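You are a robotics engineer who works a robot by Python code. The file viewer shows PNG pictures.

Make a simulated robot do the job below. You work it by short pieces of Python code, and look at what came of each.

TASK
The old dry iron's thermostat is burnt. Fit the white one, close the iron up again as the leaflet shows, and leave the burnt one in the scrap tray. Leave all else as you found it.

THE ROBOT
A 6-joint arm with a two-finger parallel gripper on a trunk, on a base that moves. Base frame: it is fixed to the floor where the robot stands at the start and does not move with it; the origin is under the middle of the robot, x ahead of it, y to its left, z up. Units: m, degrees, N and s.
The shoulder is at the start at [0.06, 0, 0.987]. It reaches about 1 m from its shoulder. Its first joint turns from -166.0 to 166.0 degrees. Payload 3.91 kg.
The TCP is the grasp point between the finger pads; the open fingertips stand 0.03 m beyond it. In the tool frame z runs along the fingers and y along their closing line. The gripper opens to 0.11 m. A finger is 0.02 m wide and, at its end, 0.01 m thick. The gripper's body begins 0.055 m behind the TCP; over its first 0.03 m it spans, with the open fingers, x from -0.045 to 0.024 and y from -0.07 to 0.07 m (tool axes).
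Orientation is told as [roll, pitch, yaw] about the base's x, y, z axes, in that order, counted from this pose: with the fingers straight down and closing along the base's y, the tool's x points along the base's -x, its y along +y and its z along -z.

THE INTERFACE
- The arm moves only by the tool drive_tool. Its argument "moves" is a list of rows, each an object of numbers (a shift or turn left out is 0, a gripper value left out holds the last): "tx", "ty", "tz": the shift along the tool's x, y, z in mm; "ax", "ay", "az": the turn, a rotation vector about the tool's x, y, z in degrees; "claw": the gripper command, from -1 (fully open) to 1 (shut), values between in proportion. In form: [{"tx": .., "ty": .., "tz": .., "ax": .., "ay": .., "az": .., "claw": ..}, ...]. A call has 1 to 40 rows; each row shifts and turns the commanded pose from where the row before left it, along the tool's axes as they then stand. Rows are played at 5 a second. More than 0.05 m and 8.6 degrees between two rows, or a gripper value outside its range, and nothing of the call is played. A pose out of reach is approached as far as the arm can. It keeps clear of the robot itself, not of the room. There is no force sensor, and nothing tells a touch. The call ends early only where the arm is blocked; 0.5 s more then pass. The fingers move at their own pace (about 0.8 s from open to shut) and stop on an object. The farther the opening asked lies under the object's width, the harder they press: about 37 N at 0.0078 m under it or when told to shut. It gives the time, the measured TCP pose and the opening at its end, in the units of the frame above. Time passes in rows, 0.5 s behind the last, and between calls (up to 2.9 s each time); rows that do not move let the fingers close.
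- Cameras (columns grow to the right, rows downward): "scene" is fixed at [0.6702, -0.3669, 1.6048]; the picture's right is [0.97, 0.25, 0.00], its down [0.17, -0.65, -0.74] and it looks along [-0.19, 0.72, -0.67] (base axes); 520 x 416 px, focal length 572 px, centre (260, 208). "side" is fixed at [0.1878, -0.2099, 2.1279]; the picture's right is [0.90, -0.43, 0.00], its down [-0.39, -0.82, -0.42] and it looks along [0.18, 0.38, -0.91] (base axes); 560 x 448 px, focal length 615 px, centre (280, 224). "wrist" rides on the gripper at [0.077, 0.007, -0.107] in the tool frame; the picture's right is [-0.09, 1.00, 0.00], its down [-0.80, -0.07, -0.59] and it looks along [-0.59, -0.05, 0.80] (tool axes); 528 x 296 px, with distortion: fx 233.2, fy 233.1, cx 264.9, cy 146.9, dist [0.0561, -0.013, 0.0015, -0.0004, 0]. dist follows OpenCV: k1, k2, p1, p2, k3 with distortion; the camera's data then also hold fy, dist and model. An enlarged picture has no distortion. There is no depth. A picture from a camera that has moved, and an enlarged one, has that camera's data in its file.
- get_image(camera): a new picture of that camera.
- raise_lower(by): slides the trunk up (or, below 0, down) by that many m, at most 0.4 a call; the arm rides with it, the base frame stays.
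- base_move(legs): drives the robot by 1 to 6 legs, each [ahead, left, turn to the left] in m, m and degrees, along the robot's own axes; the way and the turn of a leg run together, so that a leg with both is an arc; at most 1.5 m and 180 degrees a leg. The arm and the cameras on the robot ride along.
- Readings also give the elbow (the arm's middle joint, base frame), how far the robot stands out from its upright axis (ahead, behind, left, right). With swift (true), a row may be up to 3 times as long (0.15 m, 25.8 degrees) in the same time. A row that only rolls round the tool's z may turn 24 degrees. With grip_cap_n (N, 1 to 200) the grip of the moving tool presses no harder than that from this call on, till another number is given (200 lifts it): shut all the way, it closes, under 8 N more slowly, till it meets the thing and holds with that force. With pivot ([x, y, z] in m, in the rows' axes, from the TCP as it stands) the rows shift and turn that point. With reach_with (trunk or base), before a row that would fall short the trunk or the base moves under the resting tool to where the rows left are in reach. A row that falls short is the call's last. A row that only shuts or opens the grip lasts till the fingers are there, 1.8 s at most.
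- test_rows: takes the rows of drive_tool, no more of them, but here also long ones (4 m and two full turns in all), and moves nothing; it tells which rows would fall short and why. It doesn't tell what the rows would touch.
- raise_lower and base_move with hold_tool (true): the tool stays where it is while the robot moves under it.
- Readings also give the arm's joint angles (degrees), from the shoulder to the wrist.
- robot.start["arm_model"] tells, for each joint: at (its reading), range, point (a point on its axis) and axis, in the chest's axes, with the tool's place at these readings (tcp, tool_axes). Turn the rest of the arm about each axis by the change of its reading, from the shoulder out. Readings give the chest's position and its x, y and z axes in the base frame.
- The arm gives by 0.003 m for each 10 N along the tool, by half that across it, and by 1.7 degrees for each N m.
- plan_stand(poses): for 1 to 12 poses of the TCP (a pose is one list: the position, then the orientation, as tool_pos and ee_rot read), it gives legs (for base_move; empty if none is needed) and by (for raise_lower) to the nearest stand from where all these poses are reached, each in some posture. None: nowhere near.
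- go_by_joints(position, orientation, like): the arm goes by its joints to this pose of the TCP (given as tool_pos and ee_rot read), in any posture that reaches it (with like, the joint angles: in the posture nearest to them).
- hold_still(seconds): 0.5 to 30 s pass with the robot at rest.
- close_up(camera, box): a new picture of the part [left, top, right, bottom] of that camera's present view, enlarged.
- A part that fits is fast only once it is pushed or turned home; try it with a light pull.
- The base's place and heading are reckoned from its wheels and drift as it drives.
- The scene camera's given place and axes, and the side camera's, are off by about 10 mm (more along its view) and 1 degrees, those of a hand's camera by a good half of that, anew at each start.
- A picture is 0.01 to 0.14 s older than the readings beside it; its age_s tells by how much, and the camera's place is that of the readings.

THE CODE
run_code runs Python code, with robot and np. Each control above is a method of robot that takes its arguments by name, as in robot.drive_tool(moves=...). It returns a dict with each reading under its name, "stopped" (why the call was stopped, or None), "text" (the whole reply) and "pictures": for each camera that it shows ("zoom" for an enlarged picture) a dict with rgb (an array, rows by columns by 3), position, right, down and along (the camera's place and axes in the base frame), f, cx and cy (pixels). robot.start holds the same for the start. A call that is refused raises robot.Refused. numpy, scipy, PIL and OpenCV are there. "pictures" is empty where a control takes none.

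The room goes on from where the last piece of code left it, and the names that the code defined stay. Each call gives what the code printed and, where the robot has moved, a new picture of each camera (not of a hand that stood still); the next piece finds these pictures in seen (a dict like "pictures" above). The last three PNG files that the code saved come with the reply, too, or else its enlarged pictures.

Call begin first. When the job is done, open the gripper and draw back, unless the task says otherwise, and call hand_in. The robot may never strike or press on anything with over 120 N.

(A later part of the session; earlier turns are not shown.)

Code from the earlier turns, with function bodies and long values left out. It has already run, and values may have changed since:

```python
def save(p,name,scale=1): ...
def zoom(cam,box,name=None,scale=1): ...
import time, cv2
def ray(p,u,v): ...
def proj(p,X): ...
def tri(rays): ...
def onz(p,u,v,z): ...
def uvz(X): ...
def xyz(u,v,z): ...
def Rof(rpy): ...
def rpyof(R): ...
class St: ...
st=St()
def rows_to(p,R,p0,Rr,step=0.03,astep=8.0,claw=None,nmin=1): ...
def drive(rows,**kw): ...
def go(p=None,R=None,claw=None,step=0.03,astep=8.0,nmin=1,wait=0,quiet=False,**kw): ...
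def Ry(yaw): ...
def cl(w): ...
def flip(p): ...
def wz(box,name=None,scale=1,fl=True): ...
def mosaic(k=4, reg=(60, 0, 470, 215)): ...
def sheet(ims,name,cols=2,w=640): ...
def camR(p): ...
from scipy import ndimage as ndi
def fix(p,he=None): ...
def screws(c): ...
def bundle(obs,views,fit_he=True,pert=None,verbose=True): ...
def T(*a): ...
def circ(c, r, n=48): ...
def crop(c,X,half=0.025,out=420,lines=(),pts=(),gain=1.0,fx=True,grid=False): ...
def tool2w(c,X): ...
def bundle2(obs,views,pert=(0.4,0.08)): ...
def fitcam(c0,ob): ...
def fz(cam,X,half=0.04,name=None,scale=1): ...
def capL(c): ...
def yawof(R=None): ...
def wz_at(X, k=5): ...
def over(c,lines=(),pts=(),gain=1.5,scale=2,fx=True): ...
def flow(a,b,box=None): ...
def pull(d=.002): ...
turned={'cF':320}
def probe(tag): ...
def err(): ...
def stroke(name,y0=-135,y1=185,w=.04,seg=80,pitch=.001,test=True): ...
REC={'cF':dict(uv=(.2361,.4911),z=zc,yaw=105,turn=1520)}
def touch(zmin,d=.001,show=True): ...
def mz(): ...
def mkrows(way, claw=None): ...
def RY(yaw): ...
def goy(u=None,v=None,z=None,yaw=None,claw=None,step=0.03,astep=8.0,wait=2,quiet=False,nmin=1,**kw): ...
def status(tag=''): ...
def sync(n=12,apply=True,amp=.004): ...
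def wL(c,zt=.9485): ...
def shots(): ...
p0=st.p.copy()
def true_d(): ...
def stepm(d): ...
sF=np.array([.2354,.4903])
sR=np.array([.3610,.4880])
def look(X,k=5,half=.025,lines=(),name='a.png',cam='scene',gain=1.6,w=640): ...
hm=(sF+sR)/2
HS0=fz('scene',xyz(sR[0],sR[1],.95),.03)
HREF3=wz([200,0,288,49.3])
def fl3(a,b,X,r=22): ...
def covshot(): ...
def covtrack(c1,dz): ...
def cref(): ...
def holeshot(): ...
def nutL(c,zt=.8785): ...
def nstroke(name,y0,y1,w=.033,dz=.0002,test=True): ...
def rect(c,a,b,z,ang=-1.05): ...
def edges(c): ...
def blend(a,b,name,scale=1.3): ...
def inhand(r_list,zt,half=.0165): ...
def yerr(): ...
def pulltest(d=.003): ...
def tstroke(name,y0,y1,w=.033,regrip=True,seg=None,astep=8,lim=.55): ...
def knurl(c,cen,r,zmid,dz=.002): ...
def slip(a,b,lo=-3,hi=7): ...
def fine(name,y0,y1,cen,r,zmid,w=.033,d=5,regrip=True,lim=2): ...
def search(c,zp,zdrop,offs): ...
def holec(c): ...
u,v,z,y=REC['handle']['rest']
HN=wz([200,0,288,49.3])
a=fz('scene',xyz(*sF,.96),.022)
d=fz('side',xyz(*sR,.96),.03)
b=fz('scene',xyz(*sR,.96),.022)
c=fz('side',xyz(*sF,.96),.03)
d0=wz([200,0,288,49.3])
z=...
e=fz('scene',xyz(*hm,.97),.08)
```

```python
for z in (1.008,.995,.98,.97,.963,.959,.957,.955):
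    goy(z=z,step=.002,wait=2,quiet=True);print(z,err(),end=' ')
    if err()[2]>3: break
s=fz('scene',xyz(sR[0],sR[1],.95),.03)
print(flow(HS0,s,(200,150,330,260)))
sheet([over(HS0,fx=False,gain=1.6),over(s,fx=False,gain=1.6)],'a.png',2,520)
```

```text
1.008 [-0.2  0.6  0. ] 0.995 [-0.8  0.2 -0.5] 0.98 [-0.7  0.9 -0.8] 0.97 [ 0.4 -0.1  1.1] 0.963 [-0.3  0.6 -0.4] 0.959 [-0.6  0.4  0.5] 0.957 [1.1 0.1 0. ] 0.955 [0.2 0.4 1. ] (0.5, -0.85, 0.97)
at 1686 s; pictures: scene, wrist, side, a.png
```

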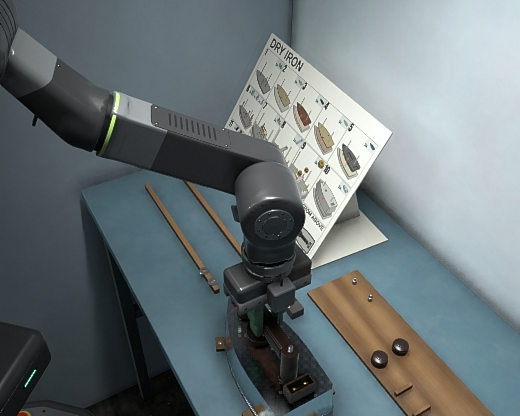

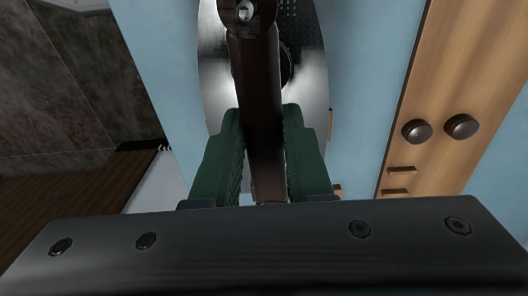

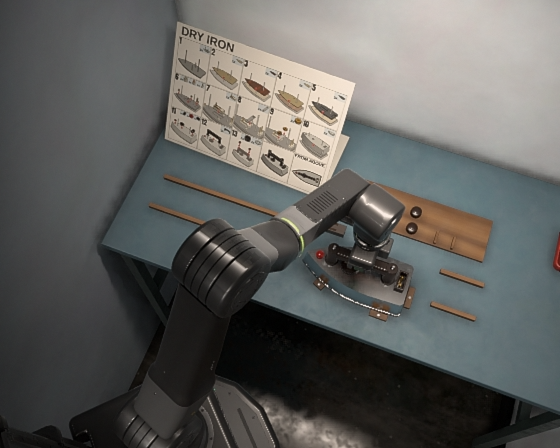

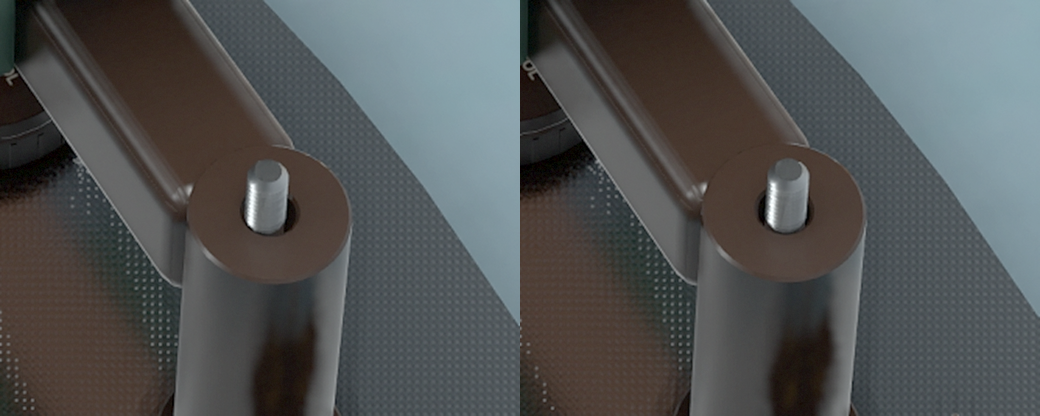

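```python
goy(z=.9562,quiet=True);goy(claw=cl(.042),wait=4,quiet=True)
goy(z=1.0,step=.008,quiet=True);goy(z=1.02,quiet=True)
u,v,z,y=REC['wR']['rest']
goy(u,v,1.02,y,claw=cl(.028),quiet=True);goy(z=.88,step=.02,quiet=True);goy(z=.8602,step=.004)
h,s=look(xyz(u,v,.833),5,.025,[circ([u,v,.8335],.009)],w=480)
```

```text
t 1696.8 aim [0.074  0.4958 0.8602] -45 err [-1.4  0.8 -0.5] rot [0.2, 0.1, -44.9] open 0.0282
at 1697 s; pictures: scene, wrist, side, a.png
```

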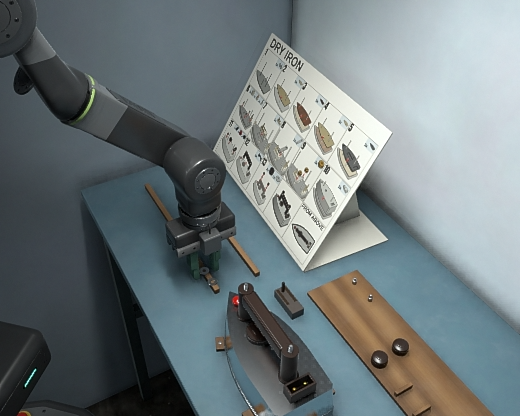

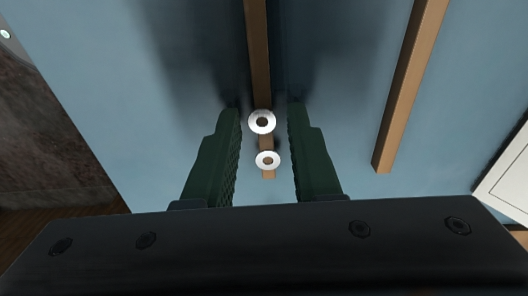

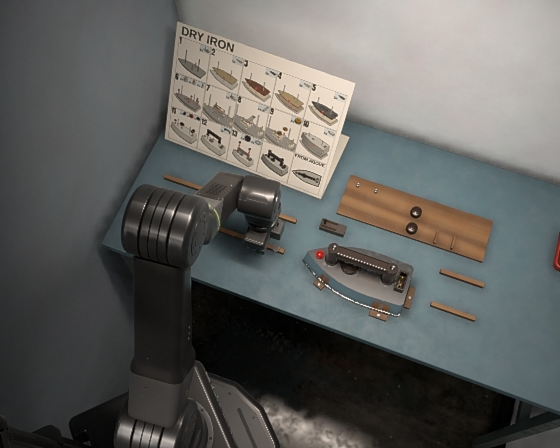

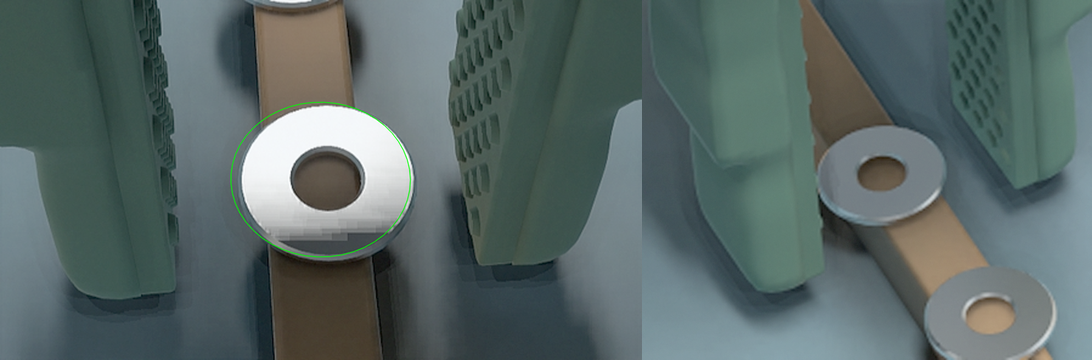

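```python
goy(claw=1,wait=8,grip_cap_n=10)
goy(z=.88,step=.004,quiet=True);goy(z=1.01,step=.02,quiet=True)
goy(sR[0],sR[1],1.01,105,step=.02,quiet=True)
goy(z=.9895,step=.005,wait=3)
h,s=look(xyz(sR[0],sR[1],.958),6,.018,w=560)
```

```text
t 1699.8 aim [0.074  0.4958 0.8602] -45 err [-1.2  0.3  0. ] rot [0.0, 0.0, -45.0] open 0.0165
 t 1710.0 aim [0.361  0.488  0.9895] 105 err [-1.1 -0.4  0.4] rot [-0.2, -0.2, 105.1] open 0.0165
at 1710 s; pictures: scene, wrist, side, a.png
```

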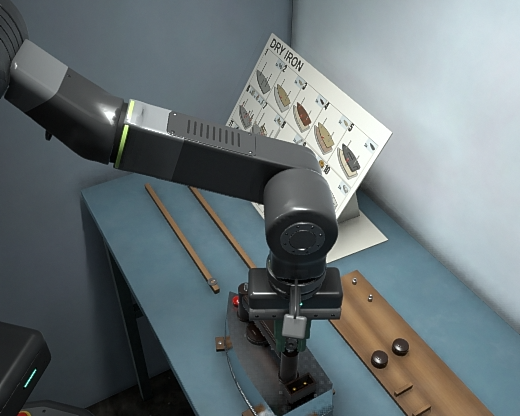

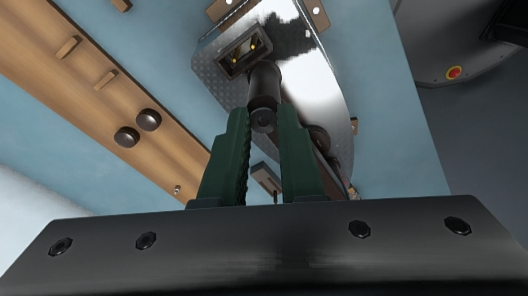

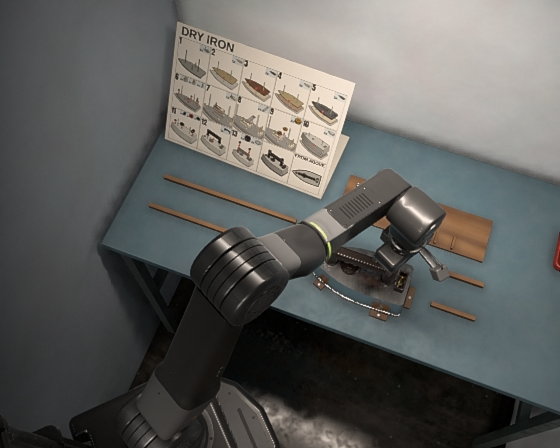

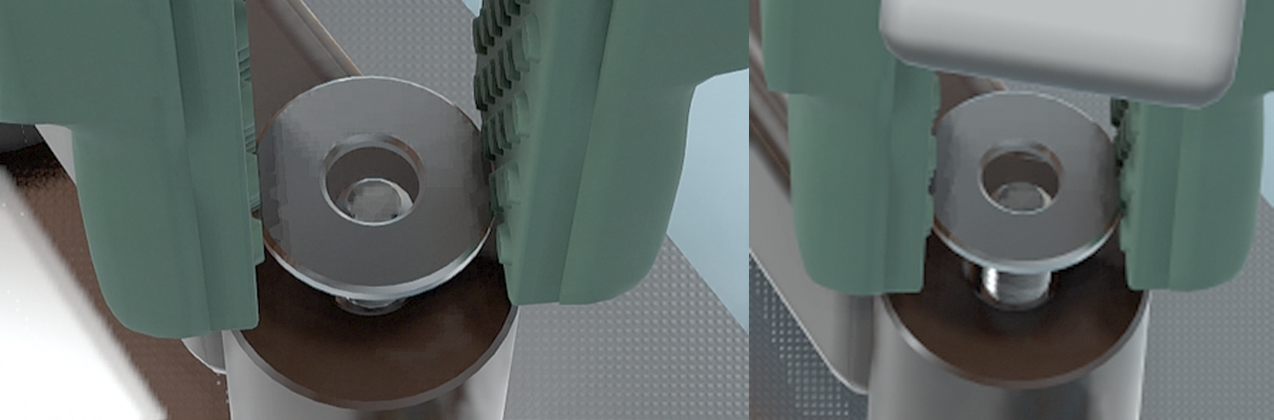

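```python
goy(z=.984,step=.0014,wait=2)
h1=wz_at(xyz(sR[0],sR[1],.955),6)
if err()[2]<2.2:
    goy(z=.980,step=.002,quiet=True);print(touch(.9765,d=.0012))
h2=wz_at(xyz(sR[0],sR[1],.95),6)
sheet([over(h1,gain=1.6),over(h2,gain=1.6)],'a.png',2,560)
```

```text
t 1711.2 aim [0.361 0.488 0.984] 105 err [ 0.3 -0.1 -0.2] rot [-0.1, -0.2, 105.1] open 0.0165
[(0.9788, 0.9772), (0.9776, 0.9783)]
False
at 1714 s; pictures: scene, wrist, side, a.png
```

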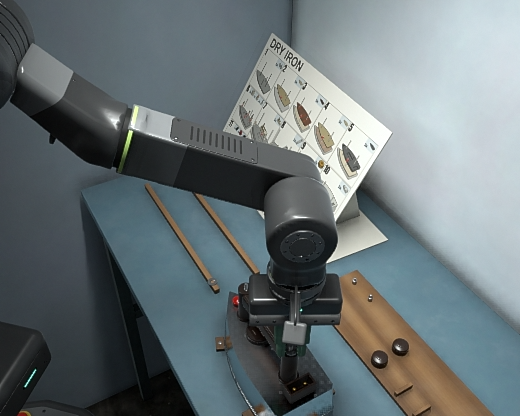

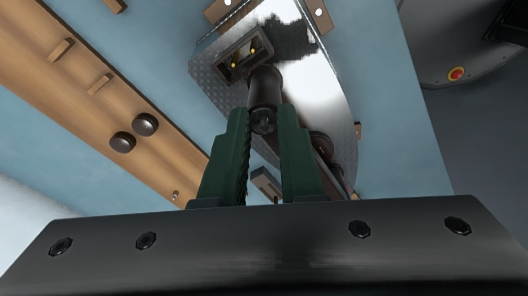

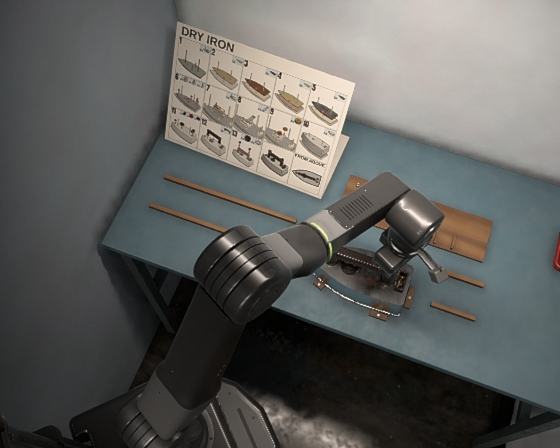

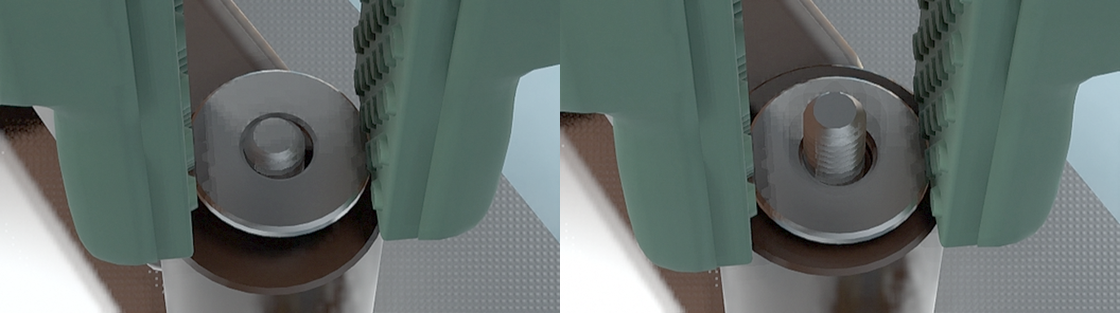

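```python
goy(z=.9783,quiet=True);goy(claw=cl(.028),wait=5,quiet=True)
goy(z=1.0,step=.005,quiet=True);goy(z=1.015,quiet=True)
fz('scene',xyz(sR[0],sR[1],.952),.02,'b.png',.8)
u,v,z,y=REC['wF']['rest']
goy(u,v,1.015,y,quiet=True);goy(z=.88,step=.02,quiet=True);goy(z=.8602,step=.004)
goy(claw=1,wait=8,grip_cap_n=10)
assert .015<st.last['opening']<.018
goy(z=.88,step=.004,quiet=True);goy(z=1.01,step=.02,quiet=True)
goy(sF[0],sF[1],1.01,105,step=.02,quiet=True)
goy(z=.9895,step=.005,wait=3)
h,s=look(xyz(sF[0],sF[1],.958),6,.018,w=560)
```

```text
t 1726.8 aim [0.1049 0.496  0.8602] -45 err [0.6 0.8 0.7] rot [-0.1, 0.0, -44.9] open 0.0284
 t 1730.0 aim [0.1049 0.496  0.8602] -45 err [-1.1  0.3  0.8] rot [0.0, 0.1, -44.9] open 0.0162
 t 1739.5 aim [0.2354 0.4903 0.9895] 105 err [0.7 1.2 0.6] rot [0.1, 0.0, 104.8] open 0.0162
at 1740 s; pictures: scene, wrist, side, b.png, a.png
```

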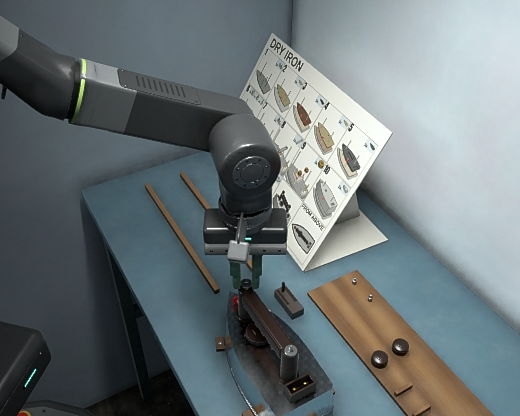

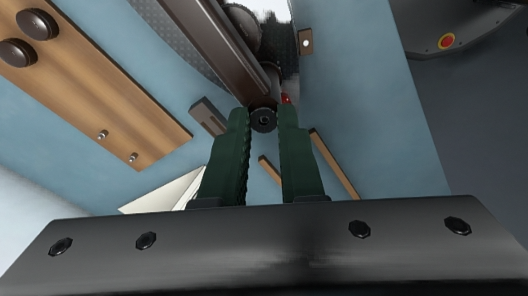

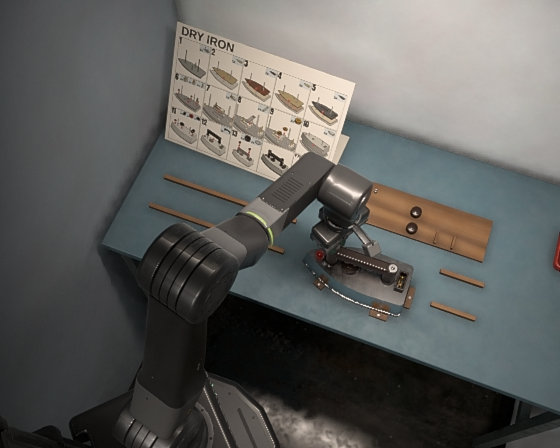

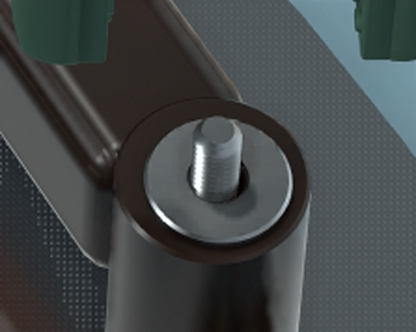

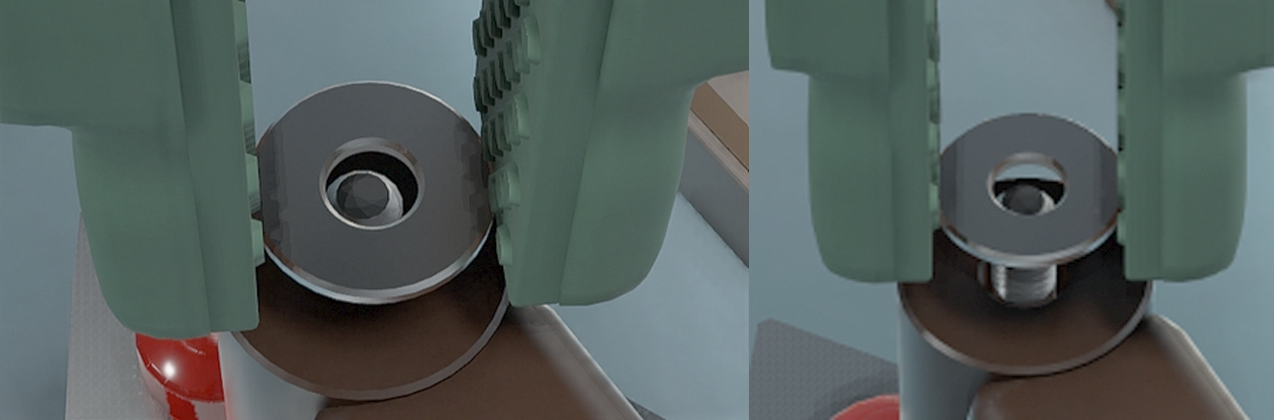

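```python
goy(sF[0]-.0007,sF[1]-.0001,.984,step=.0014,wait=2)
h1=wz_at(xyz(sF[0],sF[1],.955),6)
if err()[2]<2.2:
    goy(z=.9785,step=.0014)
h2=wz_at(xyz(sF[0],sF[1],.95),6)
sheet([over(h1,gain=1.6),over(h2,gain=1.6)],'a.png',2,560)
```

```text
t 1740.8 aim [0.2347 0.4902 0.984 ] 105 err [-0.   1.   0.3] rot [0.2, 0.0, 104.8] open 0.0162
 t 1742.1 aim [0.2347 0.4902 0.9785] 105 err [0.9 0.3 0. ] rot [0.1, 0.0, 104.8] open 0.0162
at 1742 s; pictures: scene, wrist, side, a.png
```

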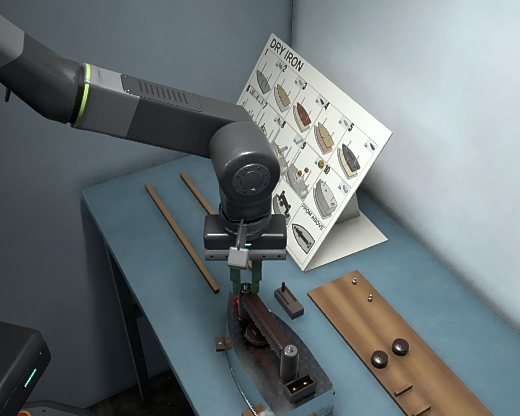

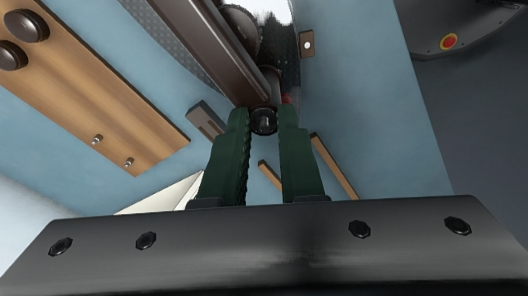

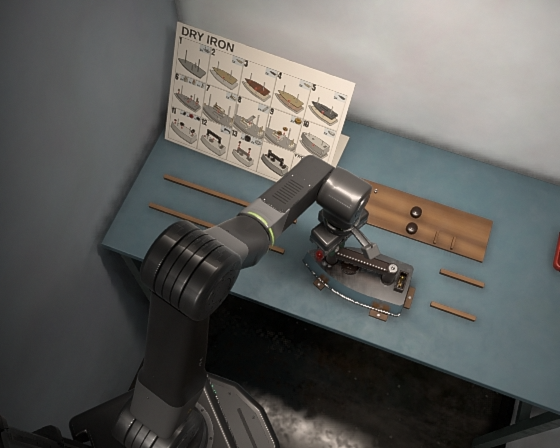

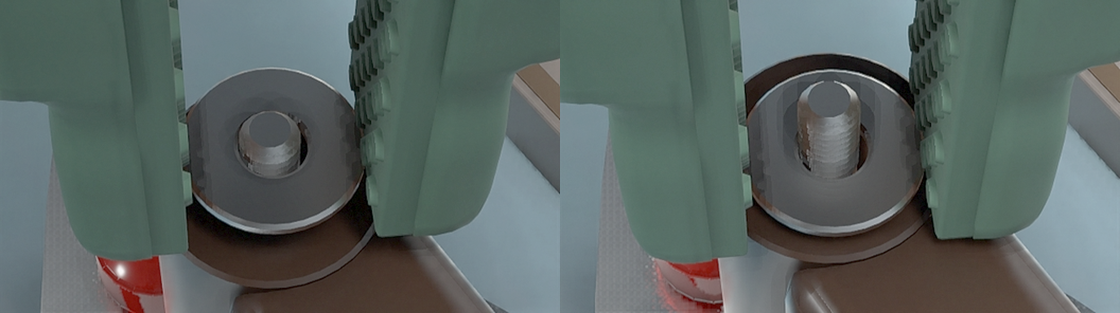

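```python
goy(claw=cl(.028),wait=5,quiet=True)
goy(z=1.0,step=.005,quiet=True);goy(z=1.02,quiet=True)
u,v,z,y=REC['cF']['rest']
goy(u,v,1.02,y,claw=cl(.04),quiet=True)
BF=fz('scene',xyz(*sF,.96),.022);BR=fz('scene',xyz(*sR,.96),.022)
goy(z=.885,step=.02,quiet=True);goy(u-.0006,v-.0007,.8622,step=.005)
goy(claw=1,wait=7,grip_cap_n=200)
goy(z=.885,step=.004)
ih=inhand([(.0068,0),(.013,-.0045),(.013,-.017)],.0162)
sheet([over(BF,fx=False,gain=1.6),over(BR,fx=False,gain=1.6)],'b.png',2,520);save(ih,'a.png')
```

```text
t 1751.9 aim [0.3824 0.6473 0.8622] 45 err [-1.   2.7  0.6] rot [-0.2, -0.1, 45.3] open 0.0403
 t 1754.3 aim [0.3824 0.6473 0.8622] 45 err [ 0.7  0.7 -0.3] rot [0.3, -0.3, 45.3] open 0.0243
 t 1756.0 aim [0.3825 0.6473 0.885 ] 45 err [0.1 0.3 0.8] rot [0.3, -0.3, 45.3] open 0.0243
at 1756 s; pictures: scene, wrist, side, b.png, a.png
```

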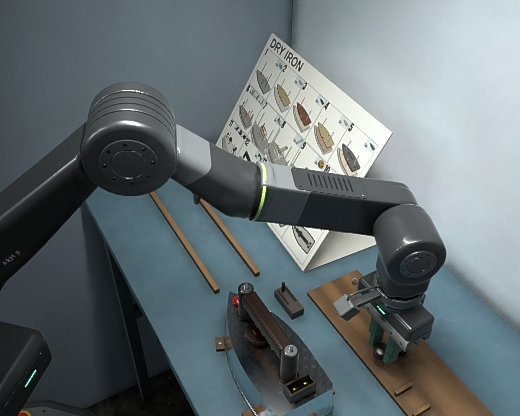

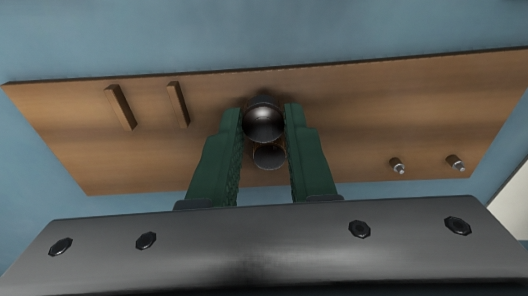

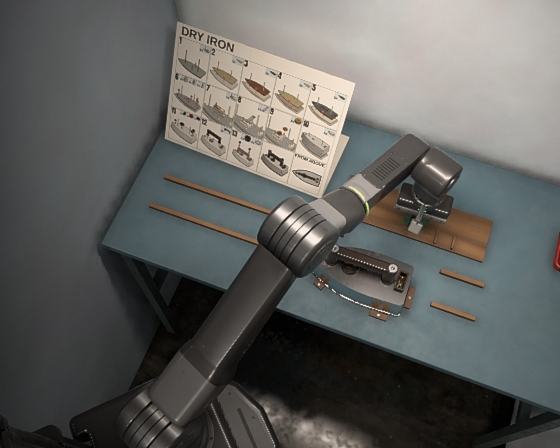

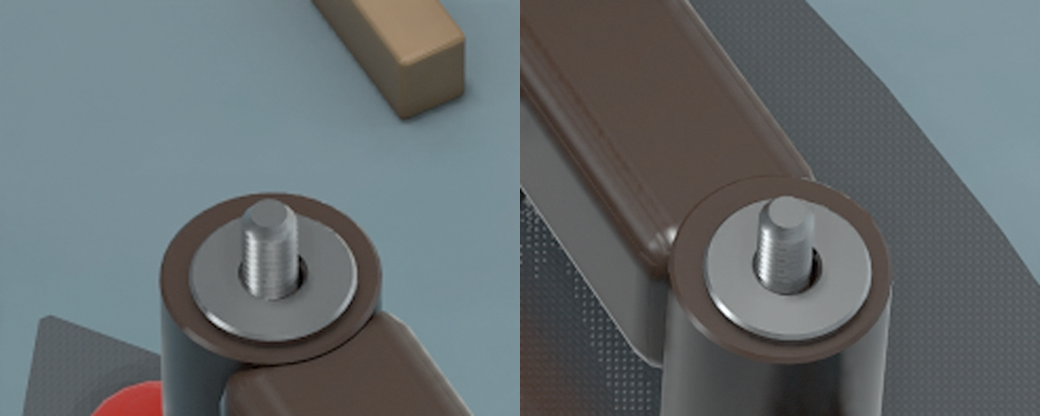

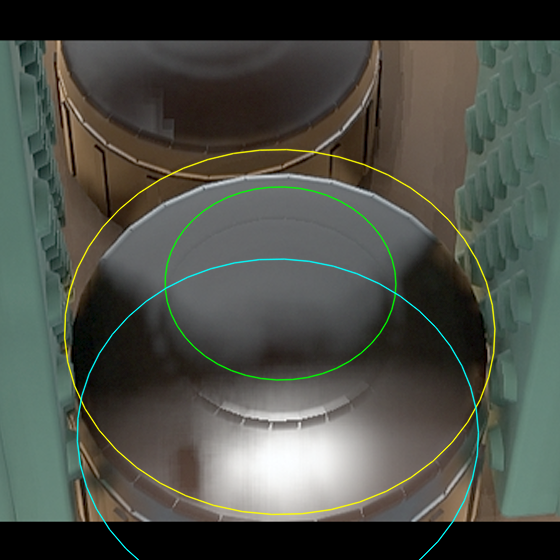

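```python
goy(z=.8625,step=.004,quiet=True);goy(claw=cl(.036),wait=4,quiet=True)
c=uvz(st.p);goy(c[0],c[1]-.0022,.8625,wait=3)
goy(claw=1,wait=6);goy(z=.885,step=.004,quiet=True)
ih=inhand([(.0068,0),(.013,-.0045),(.013,-.017)],.0162,half=.019);save(ih,'a.png')
goy(z=1.02,step=.02,quiet=True)
goy(sF[0],sF[1],1.02,185,quiet=True)
goy(z=.9935,step=.005,wait=3)
s=fz('scene',xyz(*sF,.96),.022);h=wz_at(xyz(*sF,.957),5)
tip=onz(BF,268,213,.958);print(uvz(tip),'cap edges if coaxial',proj(s,circ(uvz(tip+[0,0,.008]),.013))[:,0].min(),proj(s,circ(uvz(tip+[0,0,.008]),.013))[:,0].max())
sheet([over(s,fx=False,gain=1.7,scale=1),over(h,[circ([*sF,.9485],.009),circ([*sF,.947],.012)],gain=1.7)],'b.png',2,520)
```

```text
t 1760.4 aim [0.3825 0.6451 0.8625] 45 err [ 0.4 -0.1  0.4] rot [0.3, -0.2, 45.3] open 0.0355
 t 1762.9 aim [0.3825 0.6451 0.8625] 45 err [0.4 0.1 0.4] rot [0.3, -0.1, 45.4] open 0.0245
 t 1772.7 aim [0.2354 0.4903 0.9935] 185 err [ 0.3  0.  -0.4] rot [-0.1, 0.1, -175.1] open 0.0245
[0.2349 0.4917 0.958 ] cap edges if coaxial 145.36823598727204 392.15094775564296
at 1773 s; pictures: scene, wrist, side, a.png, b.png
```

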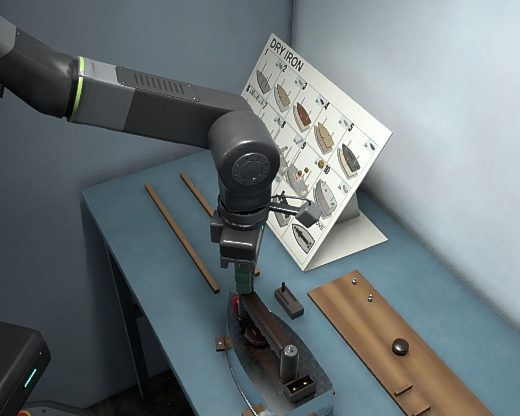

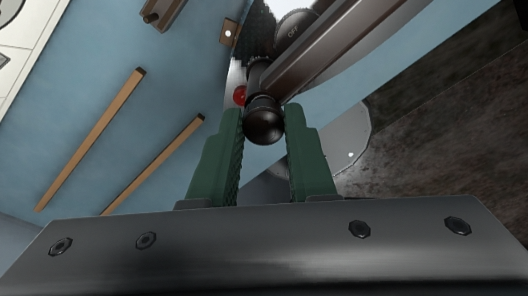

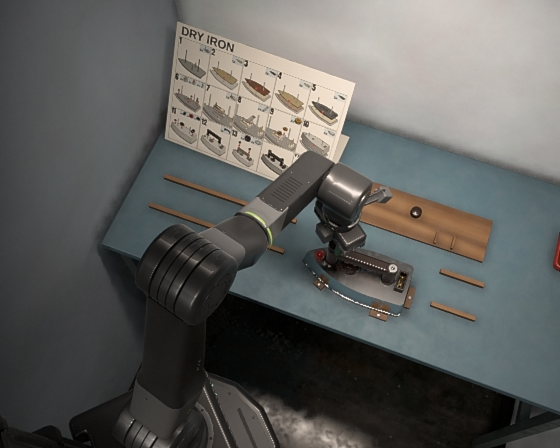

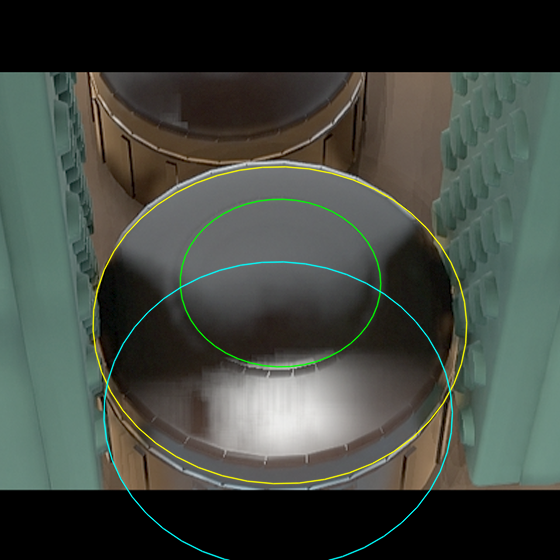

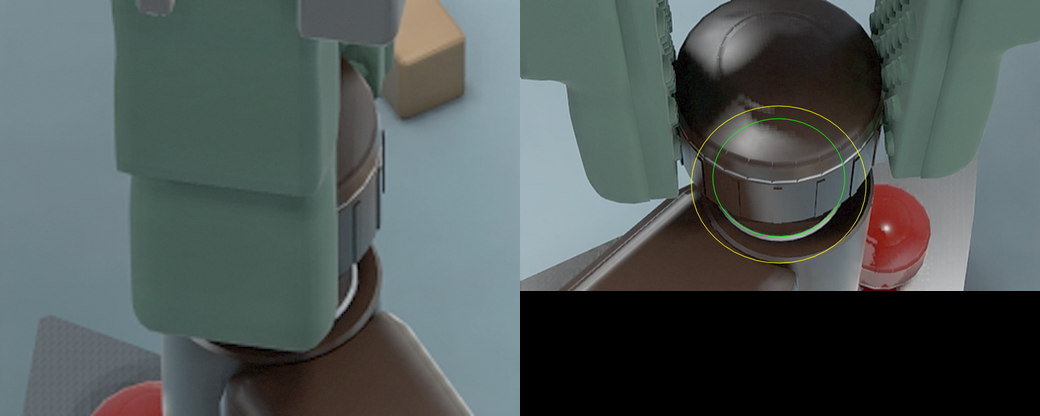

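```python
cc=sF+[.0004,.0005]
goy(cc[0],cc[1],.991,wait=2)
def touch2(zmin,d=.0014,lag=2.6):
    out=[]
    while st.p[2]-d>zmin-1e-9:
        goy(z=st.p[2]-d,wait=2,quiet=True);out.append((round(float(st.p[2]),4),st.last['tool_pos'][2]))
        if err()[2]>lag: break
    print(out)
touch2(.983);status()
s=fz('scene',xyz(*sF,.96),.022);h=wz_at(xyz(*sF,.957),5)
sheet([over(s,fx=False,gain=1.7,scale=1),over(h,gain=1.7)],'b.png',2,520)
```

```text
t 1773.6 aim [0.2358 0.4908 0.991 ] 185 err [ 0.  -0.7  1.9] rot [-0.2, 0.1, -175.1] open 0.0245
[(0.9896, 0.9905), (0.9882, 0.99), (0.9868, 0.9877), (0.9854, 0.9877), (0.984, 0.9877)]
 t 1777.1 aim [0.2358 0.4908 0.984 ] 185 err [-1.1  1.   3.7] rot [-0.1, 0.1, -175.1] open 0.0245
at 1777 s; pictures: scene, wrist, side, b.png
```

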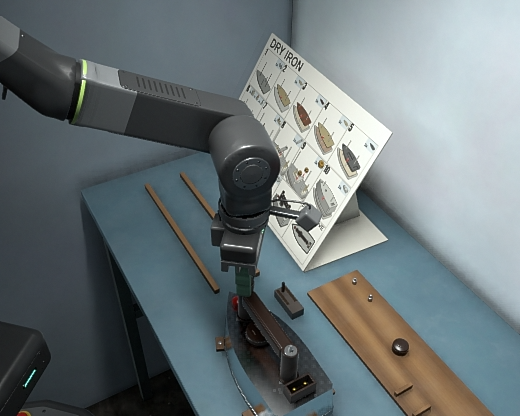

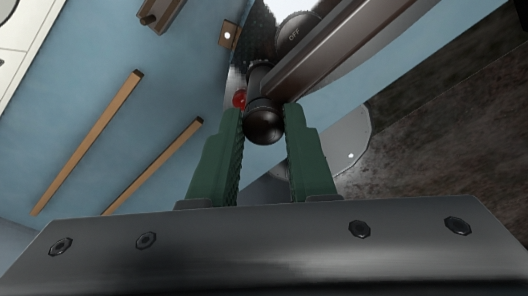

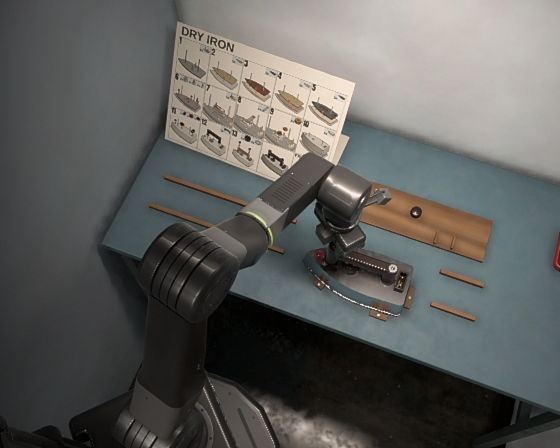

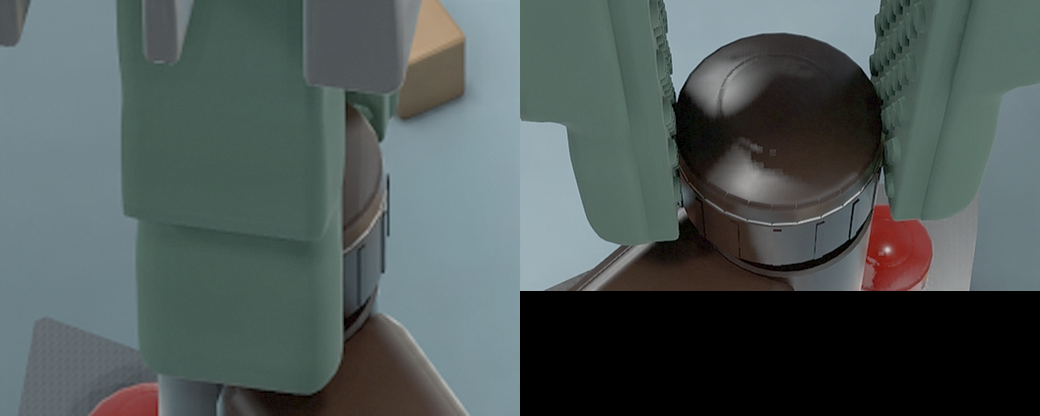

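```python
turned['cF']=0
goy(z=.985,quiet=True)
tstroke('cF',185,25,regrip=False,astep=6)
if pulltest(.0045)<.0009:
    goy(claw=cl(.038),wait=3,quiet=True);goy(sF[0],sF[1]+.0002,.984,quiet=True)
    for z in (.984,.983,.9825):
        goy(claw=cl(.038),wait=3,quiet=True);goy(z=z,quiet=True)
        tstroke('cF',185,-135,w=.038,astep=10,lim=1.2)
    goy(claw=cl(.038),wait=3,quiet=True);goy(z=.982,quiet=True)
    tstroke('cF',185,-45,w=.038,astep=10,lim=1.2)
s=fz('scene',xyz(*sF,.96),.022);h=wz_at(xyz(*sF,.957),5)
sheet([over(s,fx=False,gain=1.7,scale=1),over(h,gain=1.7)],'b.png',2,520)
```

```text
cF [(160, 0.2)] 0.0245 [-1.7 -0.7  1.4]
pull 0.1 0.1
cF [(480, -0.1)] 0.0247 [-0.7  1.   0.3]
cF [(800, -0.1)] 0.0246 [-0.8  0.8 -0.5]
cF [(1120, -0.1)] 0.025 [-1.   0.8 -0.2]
cF [(1350, -0.3)] 0.0246 [-0.2 -0.9  0.5]
at 1850 s; pictures: scene, wrist, side, b.png
```

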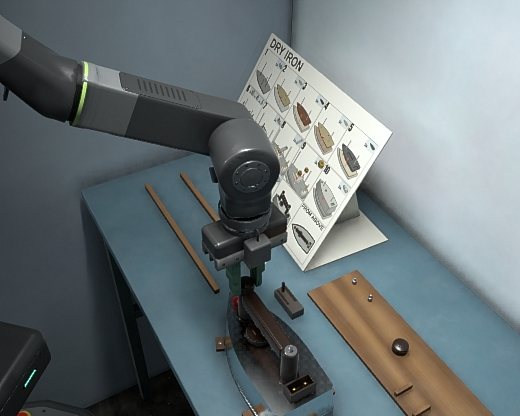

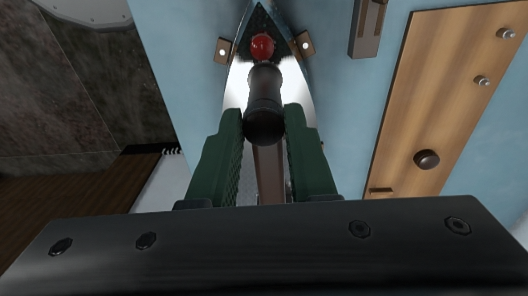

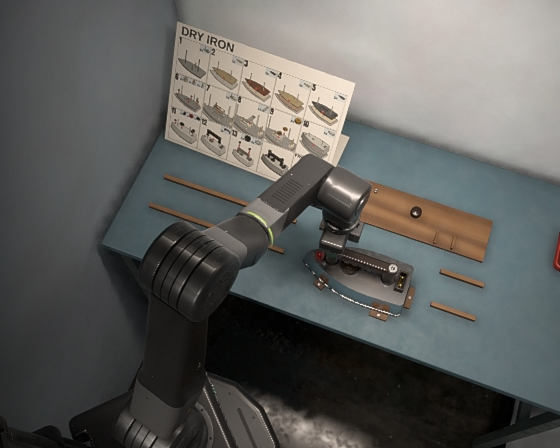

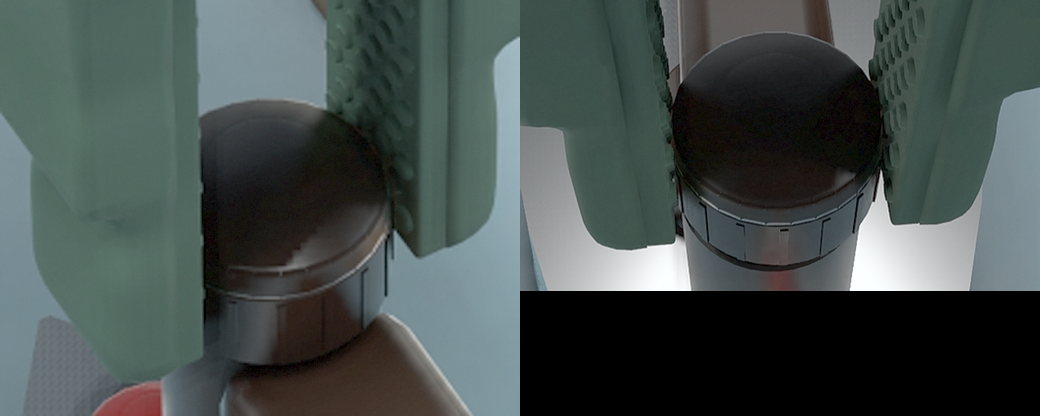

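```python
def fine(name,y0,y1,cen,r,zmid,w=.033,d=5,regrip=True,lim=2):
    if regrip:
        goy(claw=cl(w),wait=3,quiet=True);goy(yaw=y0,astep=15,wait=1,quiet=True);goy(claw=1,wait=5,quiet=True)
    X=xyz(cen[0],cen[1],zmid+.003);a=knurl(wz_at(X,6),cen,r,zmid);y=st.yaw;out=[];n=0
    while y-d>=y1:
        y-=d;goy(yaw=y,astep=2.5,wait=2,quiet=True);turned[name]+=d
        b=knurl(wz_at(X,6),cen,r,zmid);sl=slip(a,b,-2,d+1.5);a=b;out.append((turned[name],yerr(),sl[0] if sl[1]>.4 else None))
        n=n+1 if abs(sl[0])>d*.5 and sl[1]>.4 else 0
        if st.last['stopped'] or n>=lim or yerr()>2: break
    print(out[:2],'...',out[-9:],'unclear',sum(o[2] is None for o in out),st.last['opening']);return n>=lim or yerr()>2
done=fine('cF',185,-135,sF,.013,.9545,w=.038,d=7,lim=3)
s=fz('scene',xyz(*sF,.96),.022);h=wz_at(xyz(*sF,.957),5);print(done,st.yaw)
sheet([over(s,fx=False,gain=1.7,scale=1),over(h,gain=1.7)],'b.png',2,520)
```

```text
[(1357, 0.3, 0.0), (1364, 0.2, 0.25)] ... [(1490, 0.7, 0.25), (1497, 0.7, 0.25), (1504, 0.9, 0.5), (1511, 0.7, 0.25), (1518, 0.6, 0.5), (1525, 0.5, 3.25), (1532, 0.6, 5.0), (1539, 0.4, 5.5), (1546, 0.5, 6.0)] unclear 0 0.0245
True -11
at 1887 s; pictures: scene, wrist, side, b.png
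```

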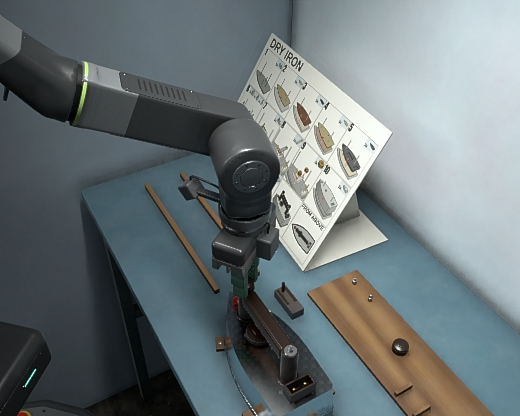

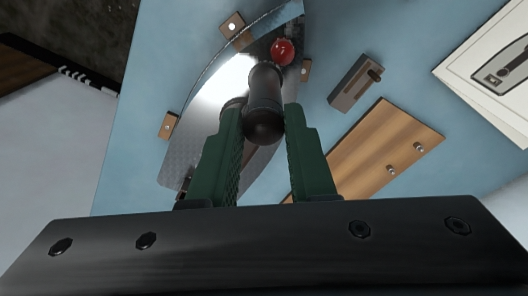

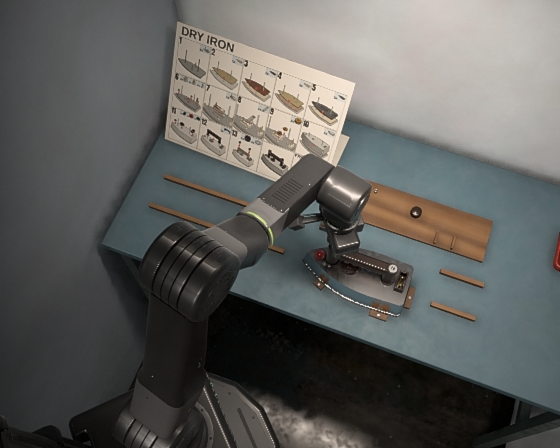

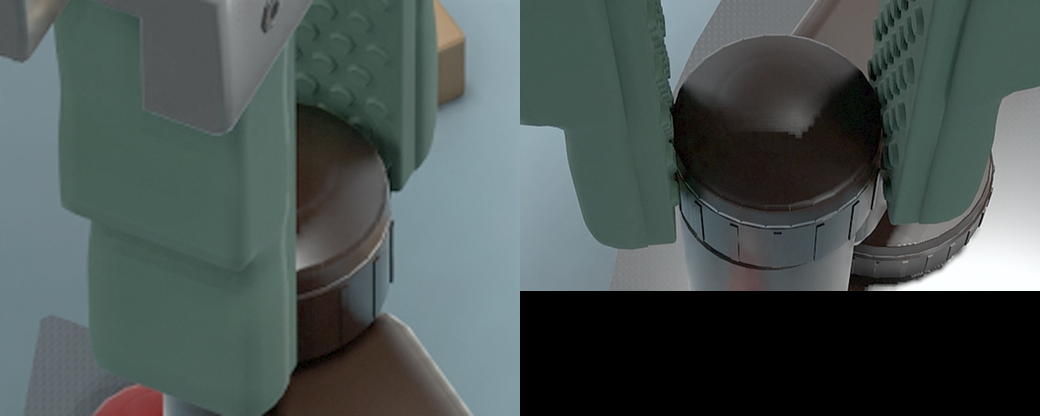

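```python
fine('cF',185,st.yaw-56,sF,.013,.9545,w=.038,d=7,lim=99,regrip=False)
fine('cF',100,100-35,sF,.013,.9545,w=.038,d=7,lim=99)
h=wz_at(xyz(*sF,.957),5);save(over(h,gain=1.7,scale=1.2),'b.png')
```

```text
[(1553, 0.6, 5.5), (1560, 0.6, 3.0)] ... [(1553, 0.6, 5.5), (1560, 0.6, 3.0), (1567, 0.8, 1.25), (1574, 0.5, 5.0), (1581, 0.5, 5.25), (1588, 0.5, 6.75), (1595, 0.5, 5.75), (1602, 0.8, 6.5)] unclear 0 0.0245
[(1609, 0.3, 5.75), (1616, 0.5, 6.0)] ... [(1609, 0.3, 5.75), (1616, 0.5, 6.0), (1623, 0.6, 5.5), (1630, 0.7, 5.25), (1637, 0.8, 5.75)] unclear 0 0.0249
at 1908 s; pictures: scene, wrist, side, b.png
```

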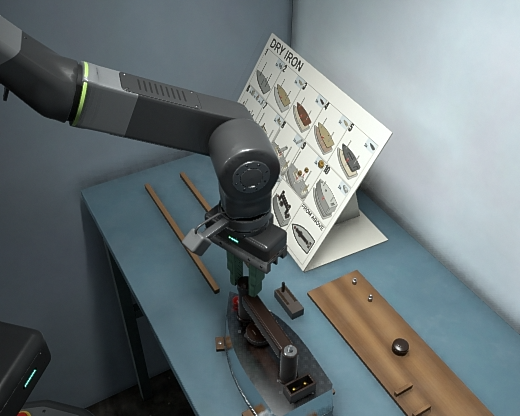

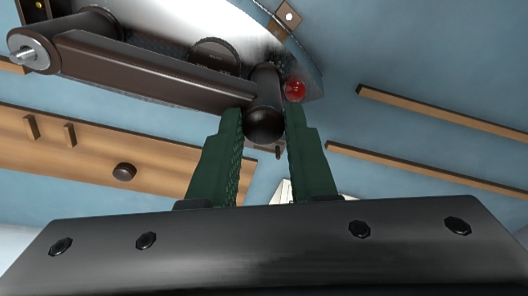

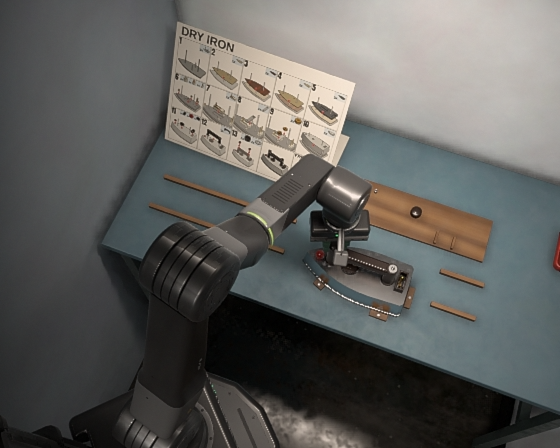

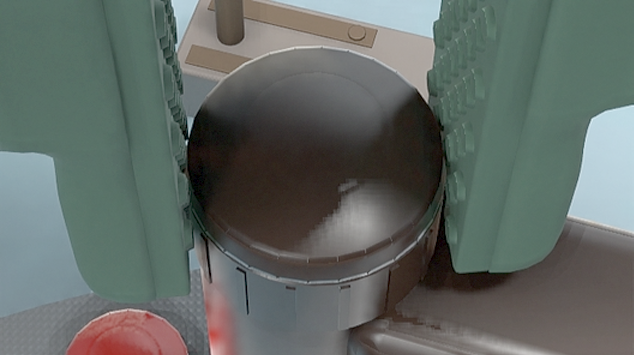

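```python
def ribcheck(name,cen,y0=125,y1=85):
    goy(claw=cl(.05),wait=3,quiet=True);goy(yaw=105,astep=15,wait=2,quiet=True)
    a=fz('scene',xyz(*cen,.957),.018)
    goy(yaw=y0,astep=15,wait=1,quiet=True);goy(claw=1,wait=6,quiet=True);goy(yaw=y1,astep=2.5,wait=2,quiet=True);print('yaw give',yerr())
    goy(claw=cl(.05),wait=3,quiet=True);goy(yaw=105,astep=15,wait=2,quiet=True)
    b=fz('scene',xyz(*cen,.957),.018)
    sheet([over(a,fx=False,gain=2),over(b,fx=False,gain=2)],'a.png',2,600);blend(a,b,'b.png',1.4)
ribcheck('cF',sF)
```

```text
yaw give 0.6
at 1919 s; pictures: scene, wrist, side, a.png, b.png
```

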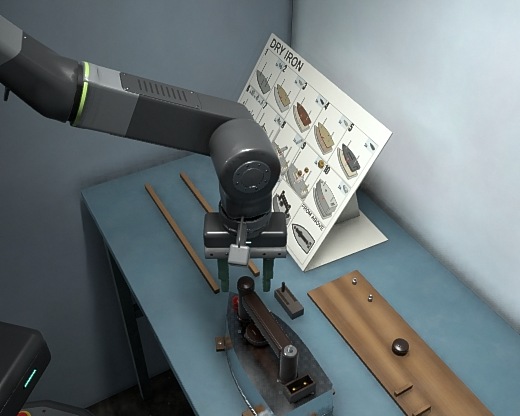

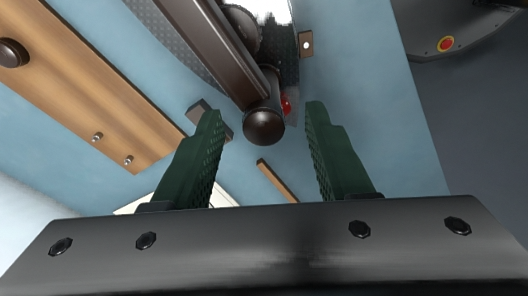

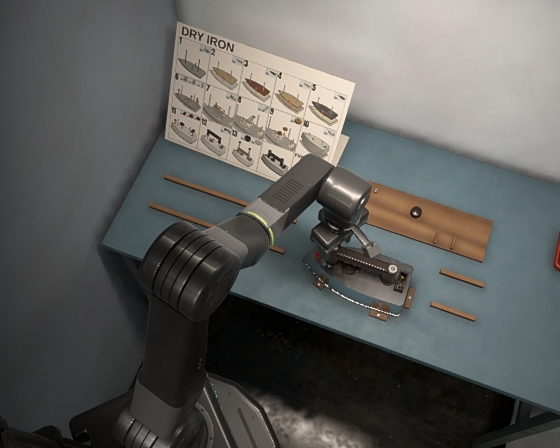

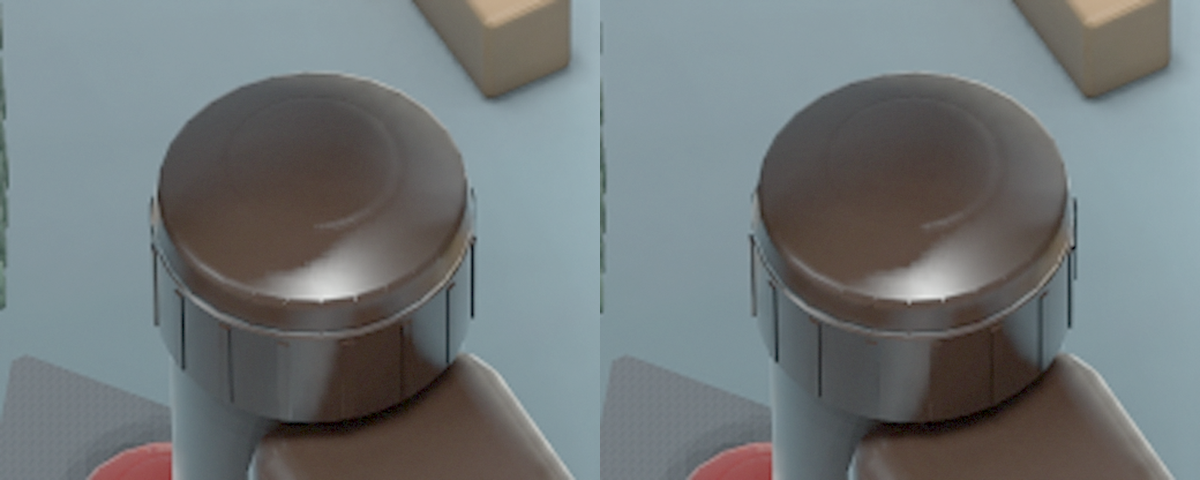

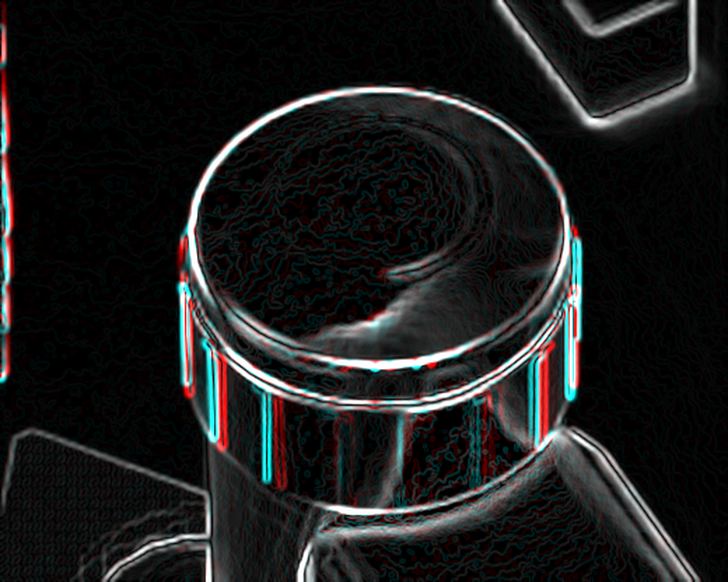

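```python
def ribs_scene(cen,zmid=.9545):
    p=fz('scene',xyz(*cen,.957),.018);g=cv2.cvtColor(p['rgb'],cv2.COLOR_RGB2GRAY).astype(np.float32)
    c=xyz(cen[0]-.0002,cen[1]+.0012,zmid);d=p['position']-c;a0=np.degrees(np.arctan2(d[1],d[0]));ang=np.arange(-70,70.01,.25);out=0
    for dz in (-.002,-.001,0,.001,.002):
        pp=proj(p,c+[0,0,dz]+.0132*np.stack([np.cos(np.radians(a0+ang)),np.sin(np.radians(a0+ang)),0*ang],1));out=out+ndi.map_coordinates(g,[pp[:,1],pp[:,0]],order=1)
    out=np.log(out+20);return out-ndi.gaussian_filter1d(out,8),p
def creep(cen,n=5,span=50):
    a,p0=ribs_scene(cen);res=[]
    for i in range(n):
        goy(yaw=105+span/2,astep=15,wait=1,quiet=True);goy(claw=1,wait=6,quiet=True);goy(yaw=105-span/2,astep=2.5,wait=2,quiet=True);ye=yerr()
        goy(claw=cl(.05),wait=3,quiet=True);goy(yaw=105,astep=15,wait=2,quiet=True)
        b,p1=ribs_scene(cen);res.append((slip(a,b,-10,12),ye));a=b
    print(res);return p0,p1
p0,p1=creep(sF,6)
sheet([over(p0,fx=False,gain=2),over(p1,fx=False,gain=2)],'a.png',2,520)
```

```text
Traceback (most recent call last):
  File "code128", line 14, in <module>
    p0,p1=creep(sF,6)
          ~~~~~^^^^^^
  File "code128", line 12, in creep
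    b,p1=ribs_scene(cen);res.append((slip(a,b,-10,12),ye));a=b
                                     ~~~~^^^^^^^^^^^^
  File "code99", line 10, in slip
    x=a[40:-40];y=b[40-s:len(b)-40-s];c=np.corrcoef(x,y)[0,1]
                                        ~~~~~~~~~~~^^^^^
ValueError: all the input array dimensions except for the concatenation axis must match exactly, but along dimension 1, the array at index 0 has size 481 and the array at index 1 has size 0
at 1929 s; pictures: scene, wrist, side, 2295_zoom.png, 2301_zoom.png
```

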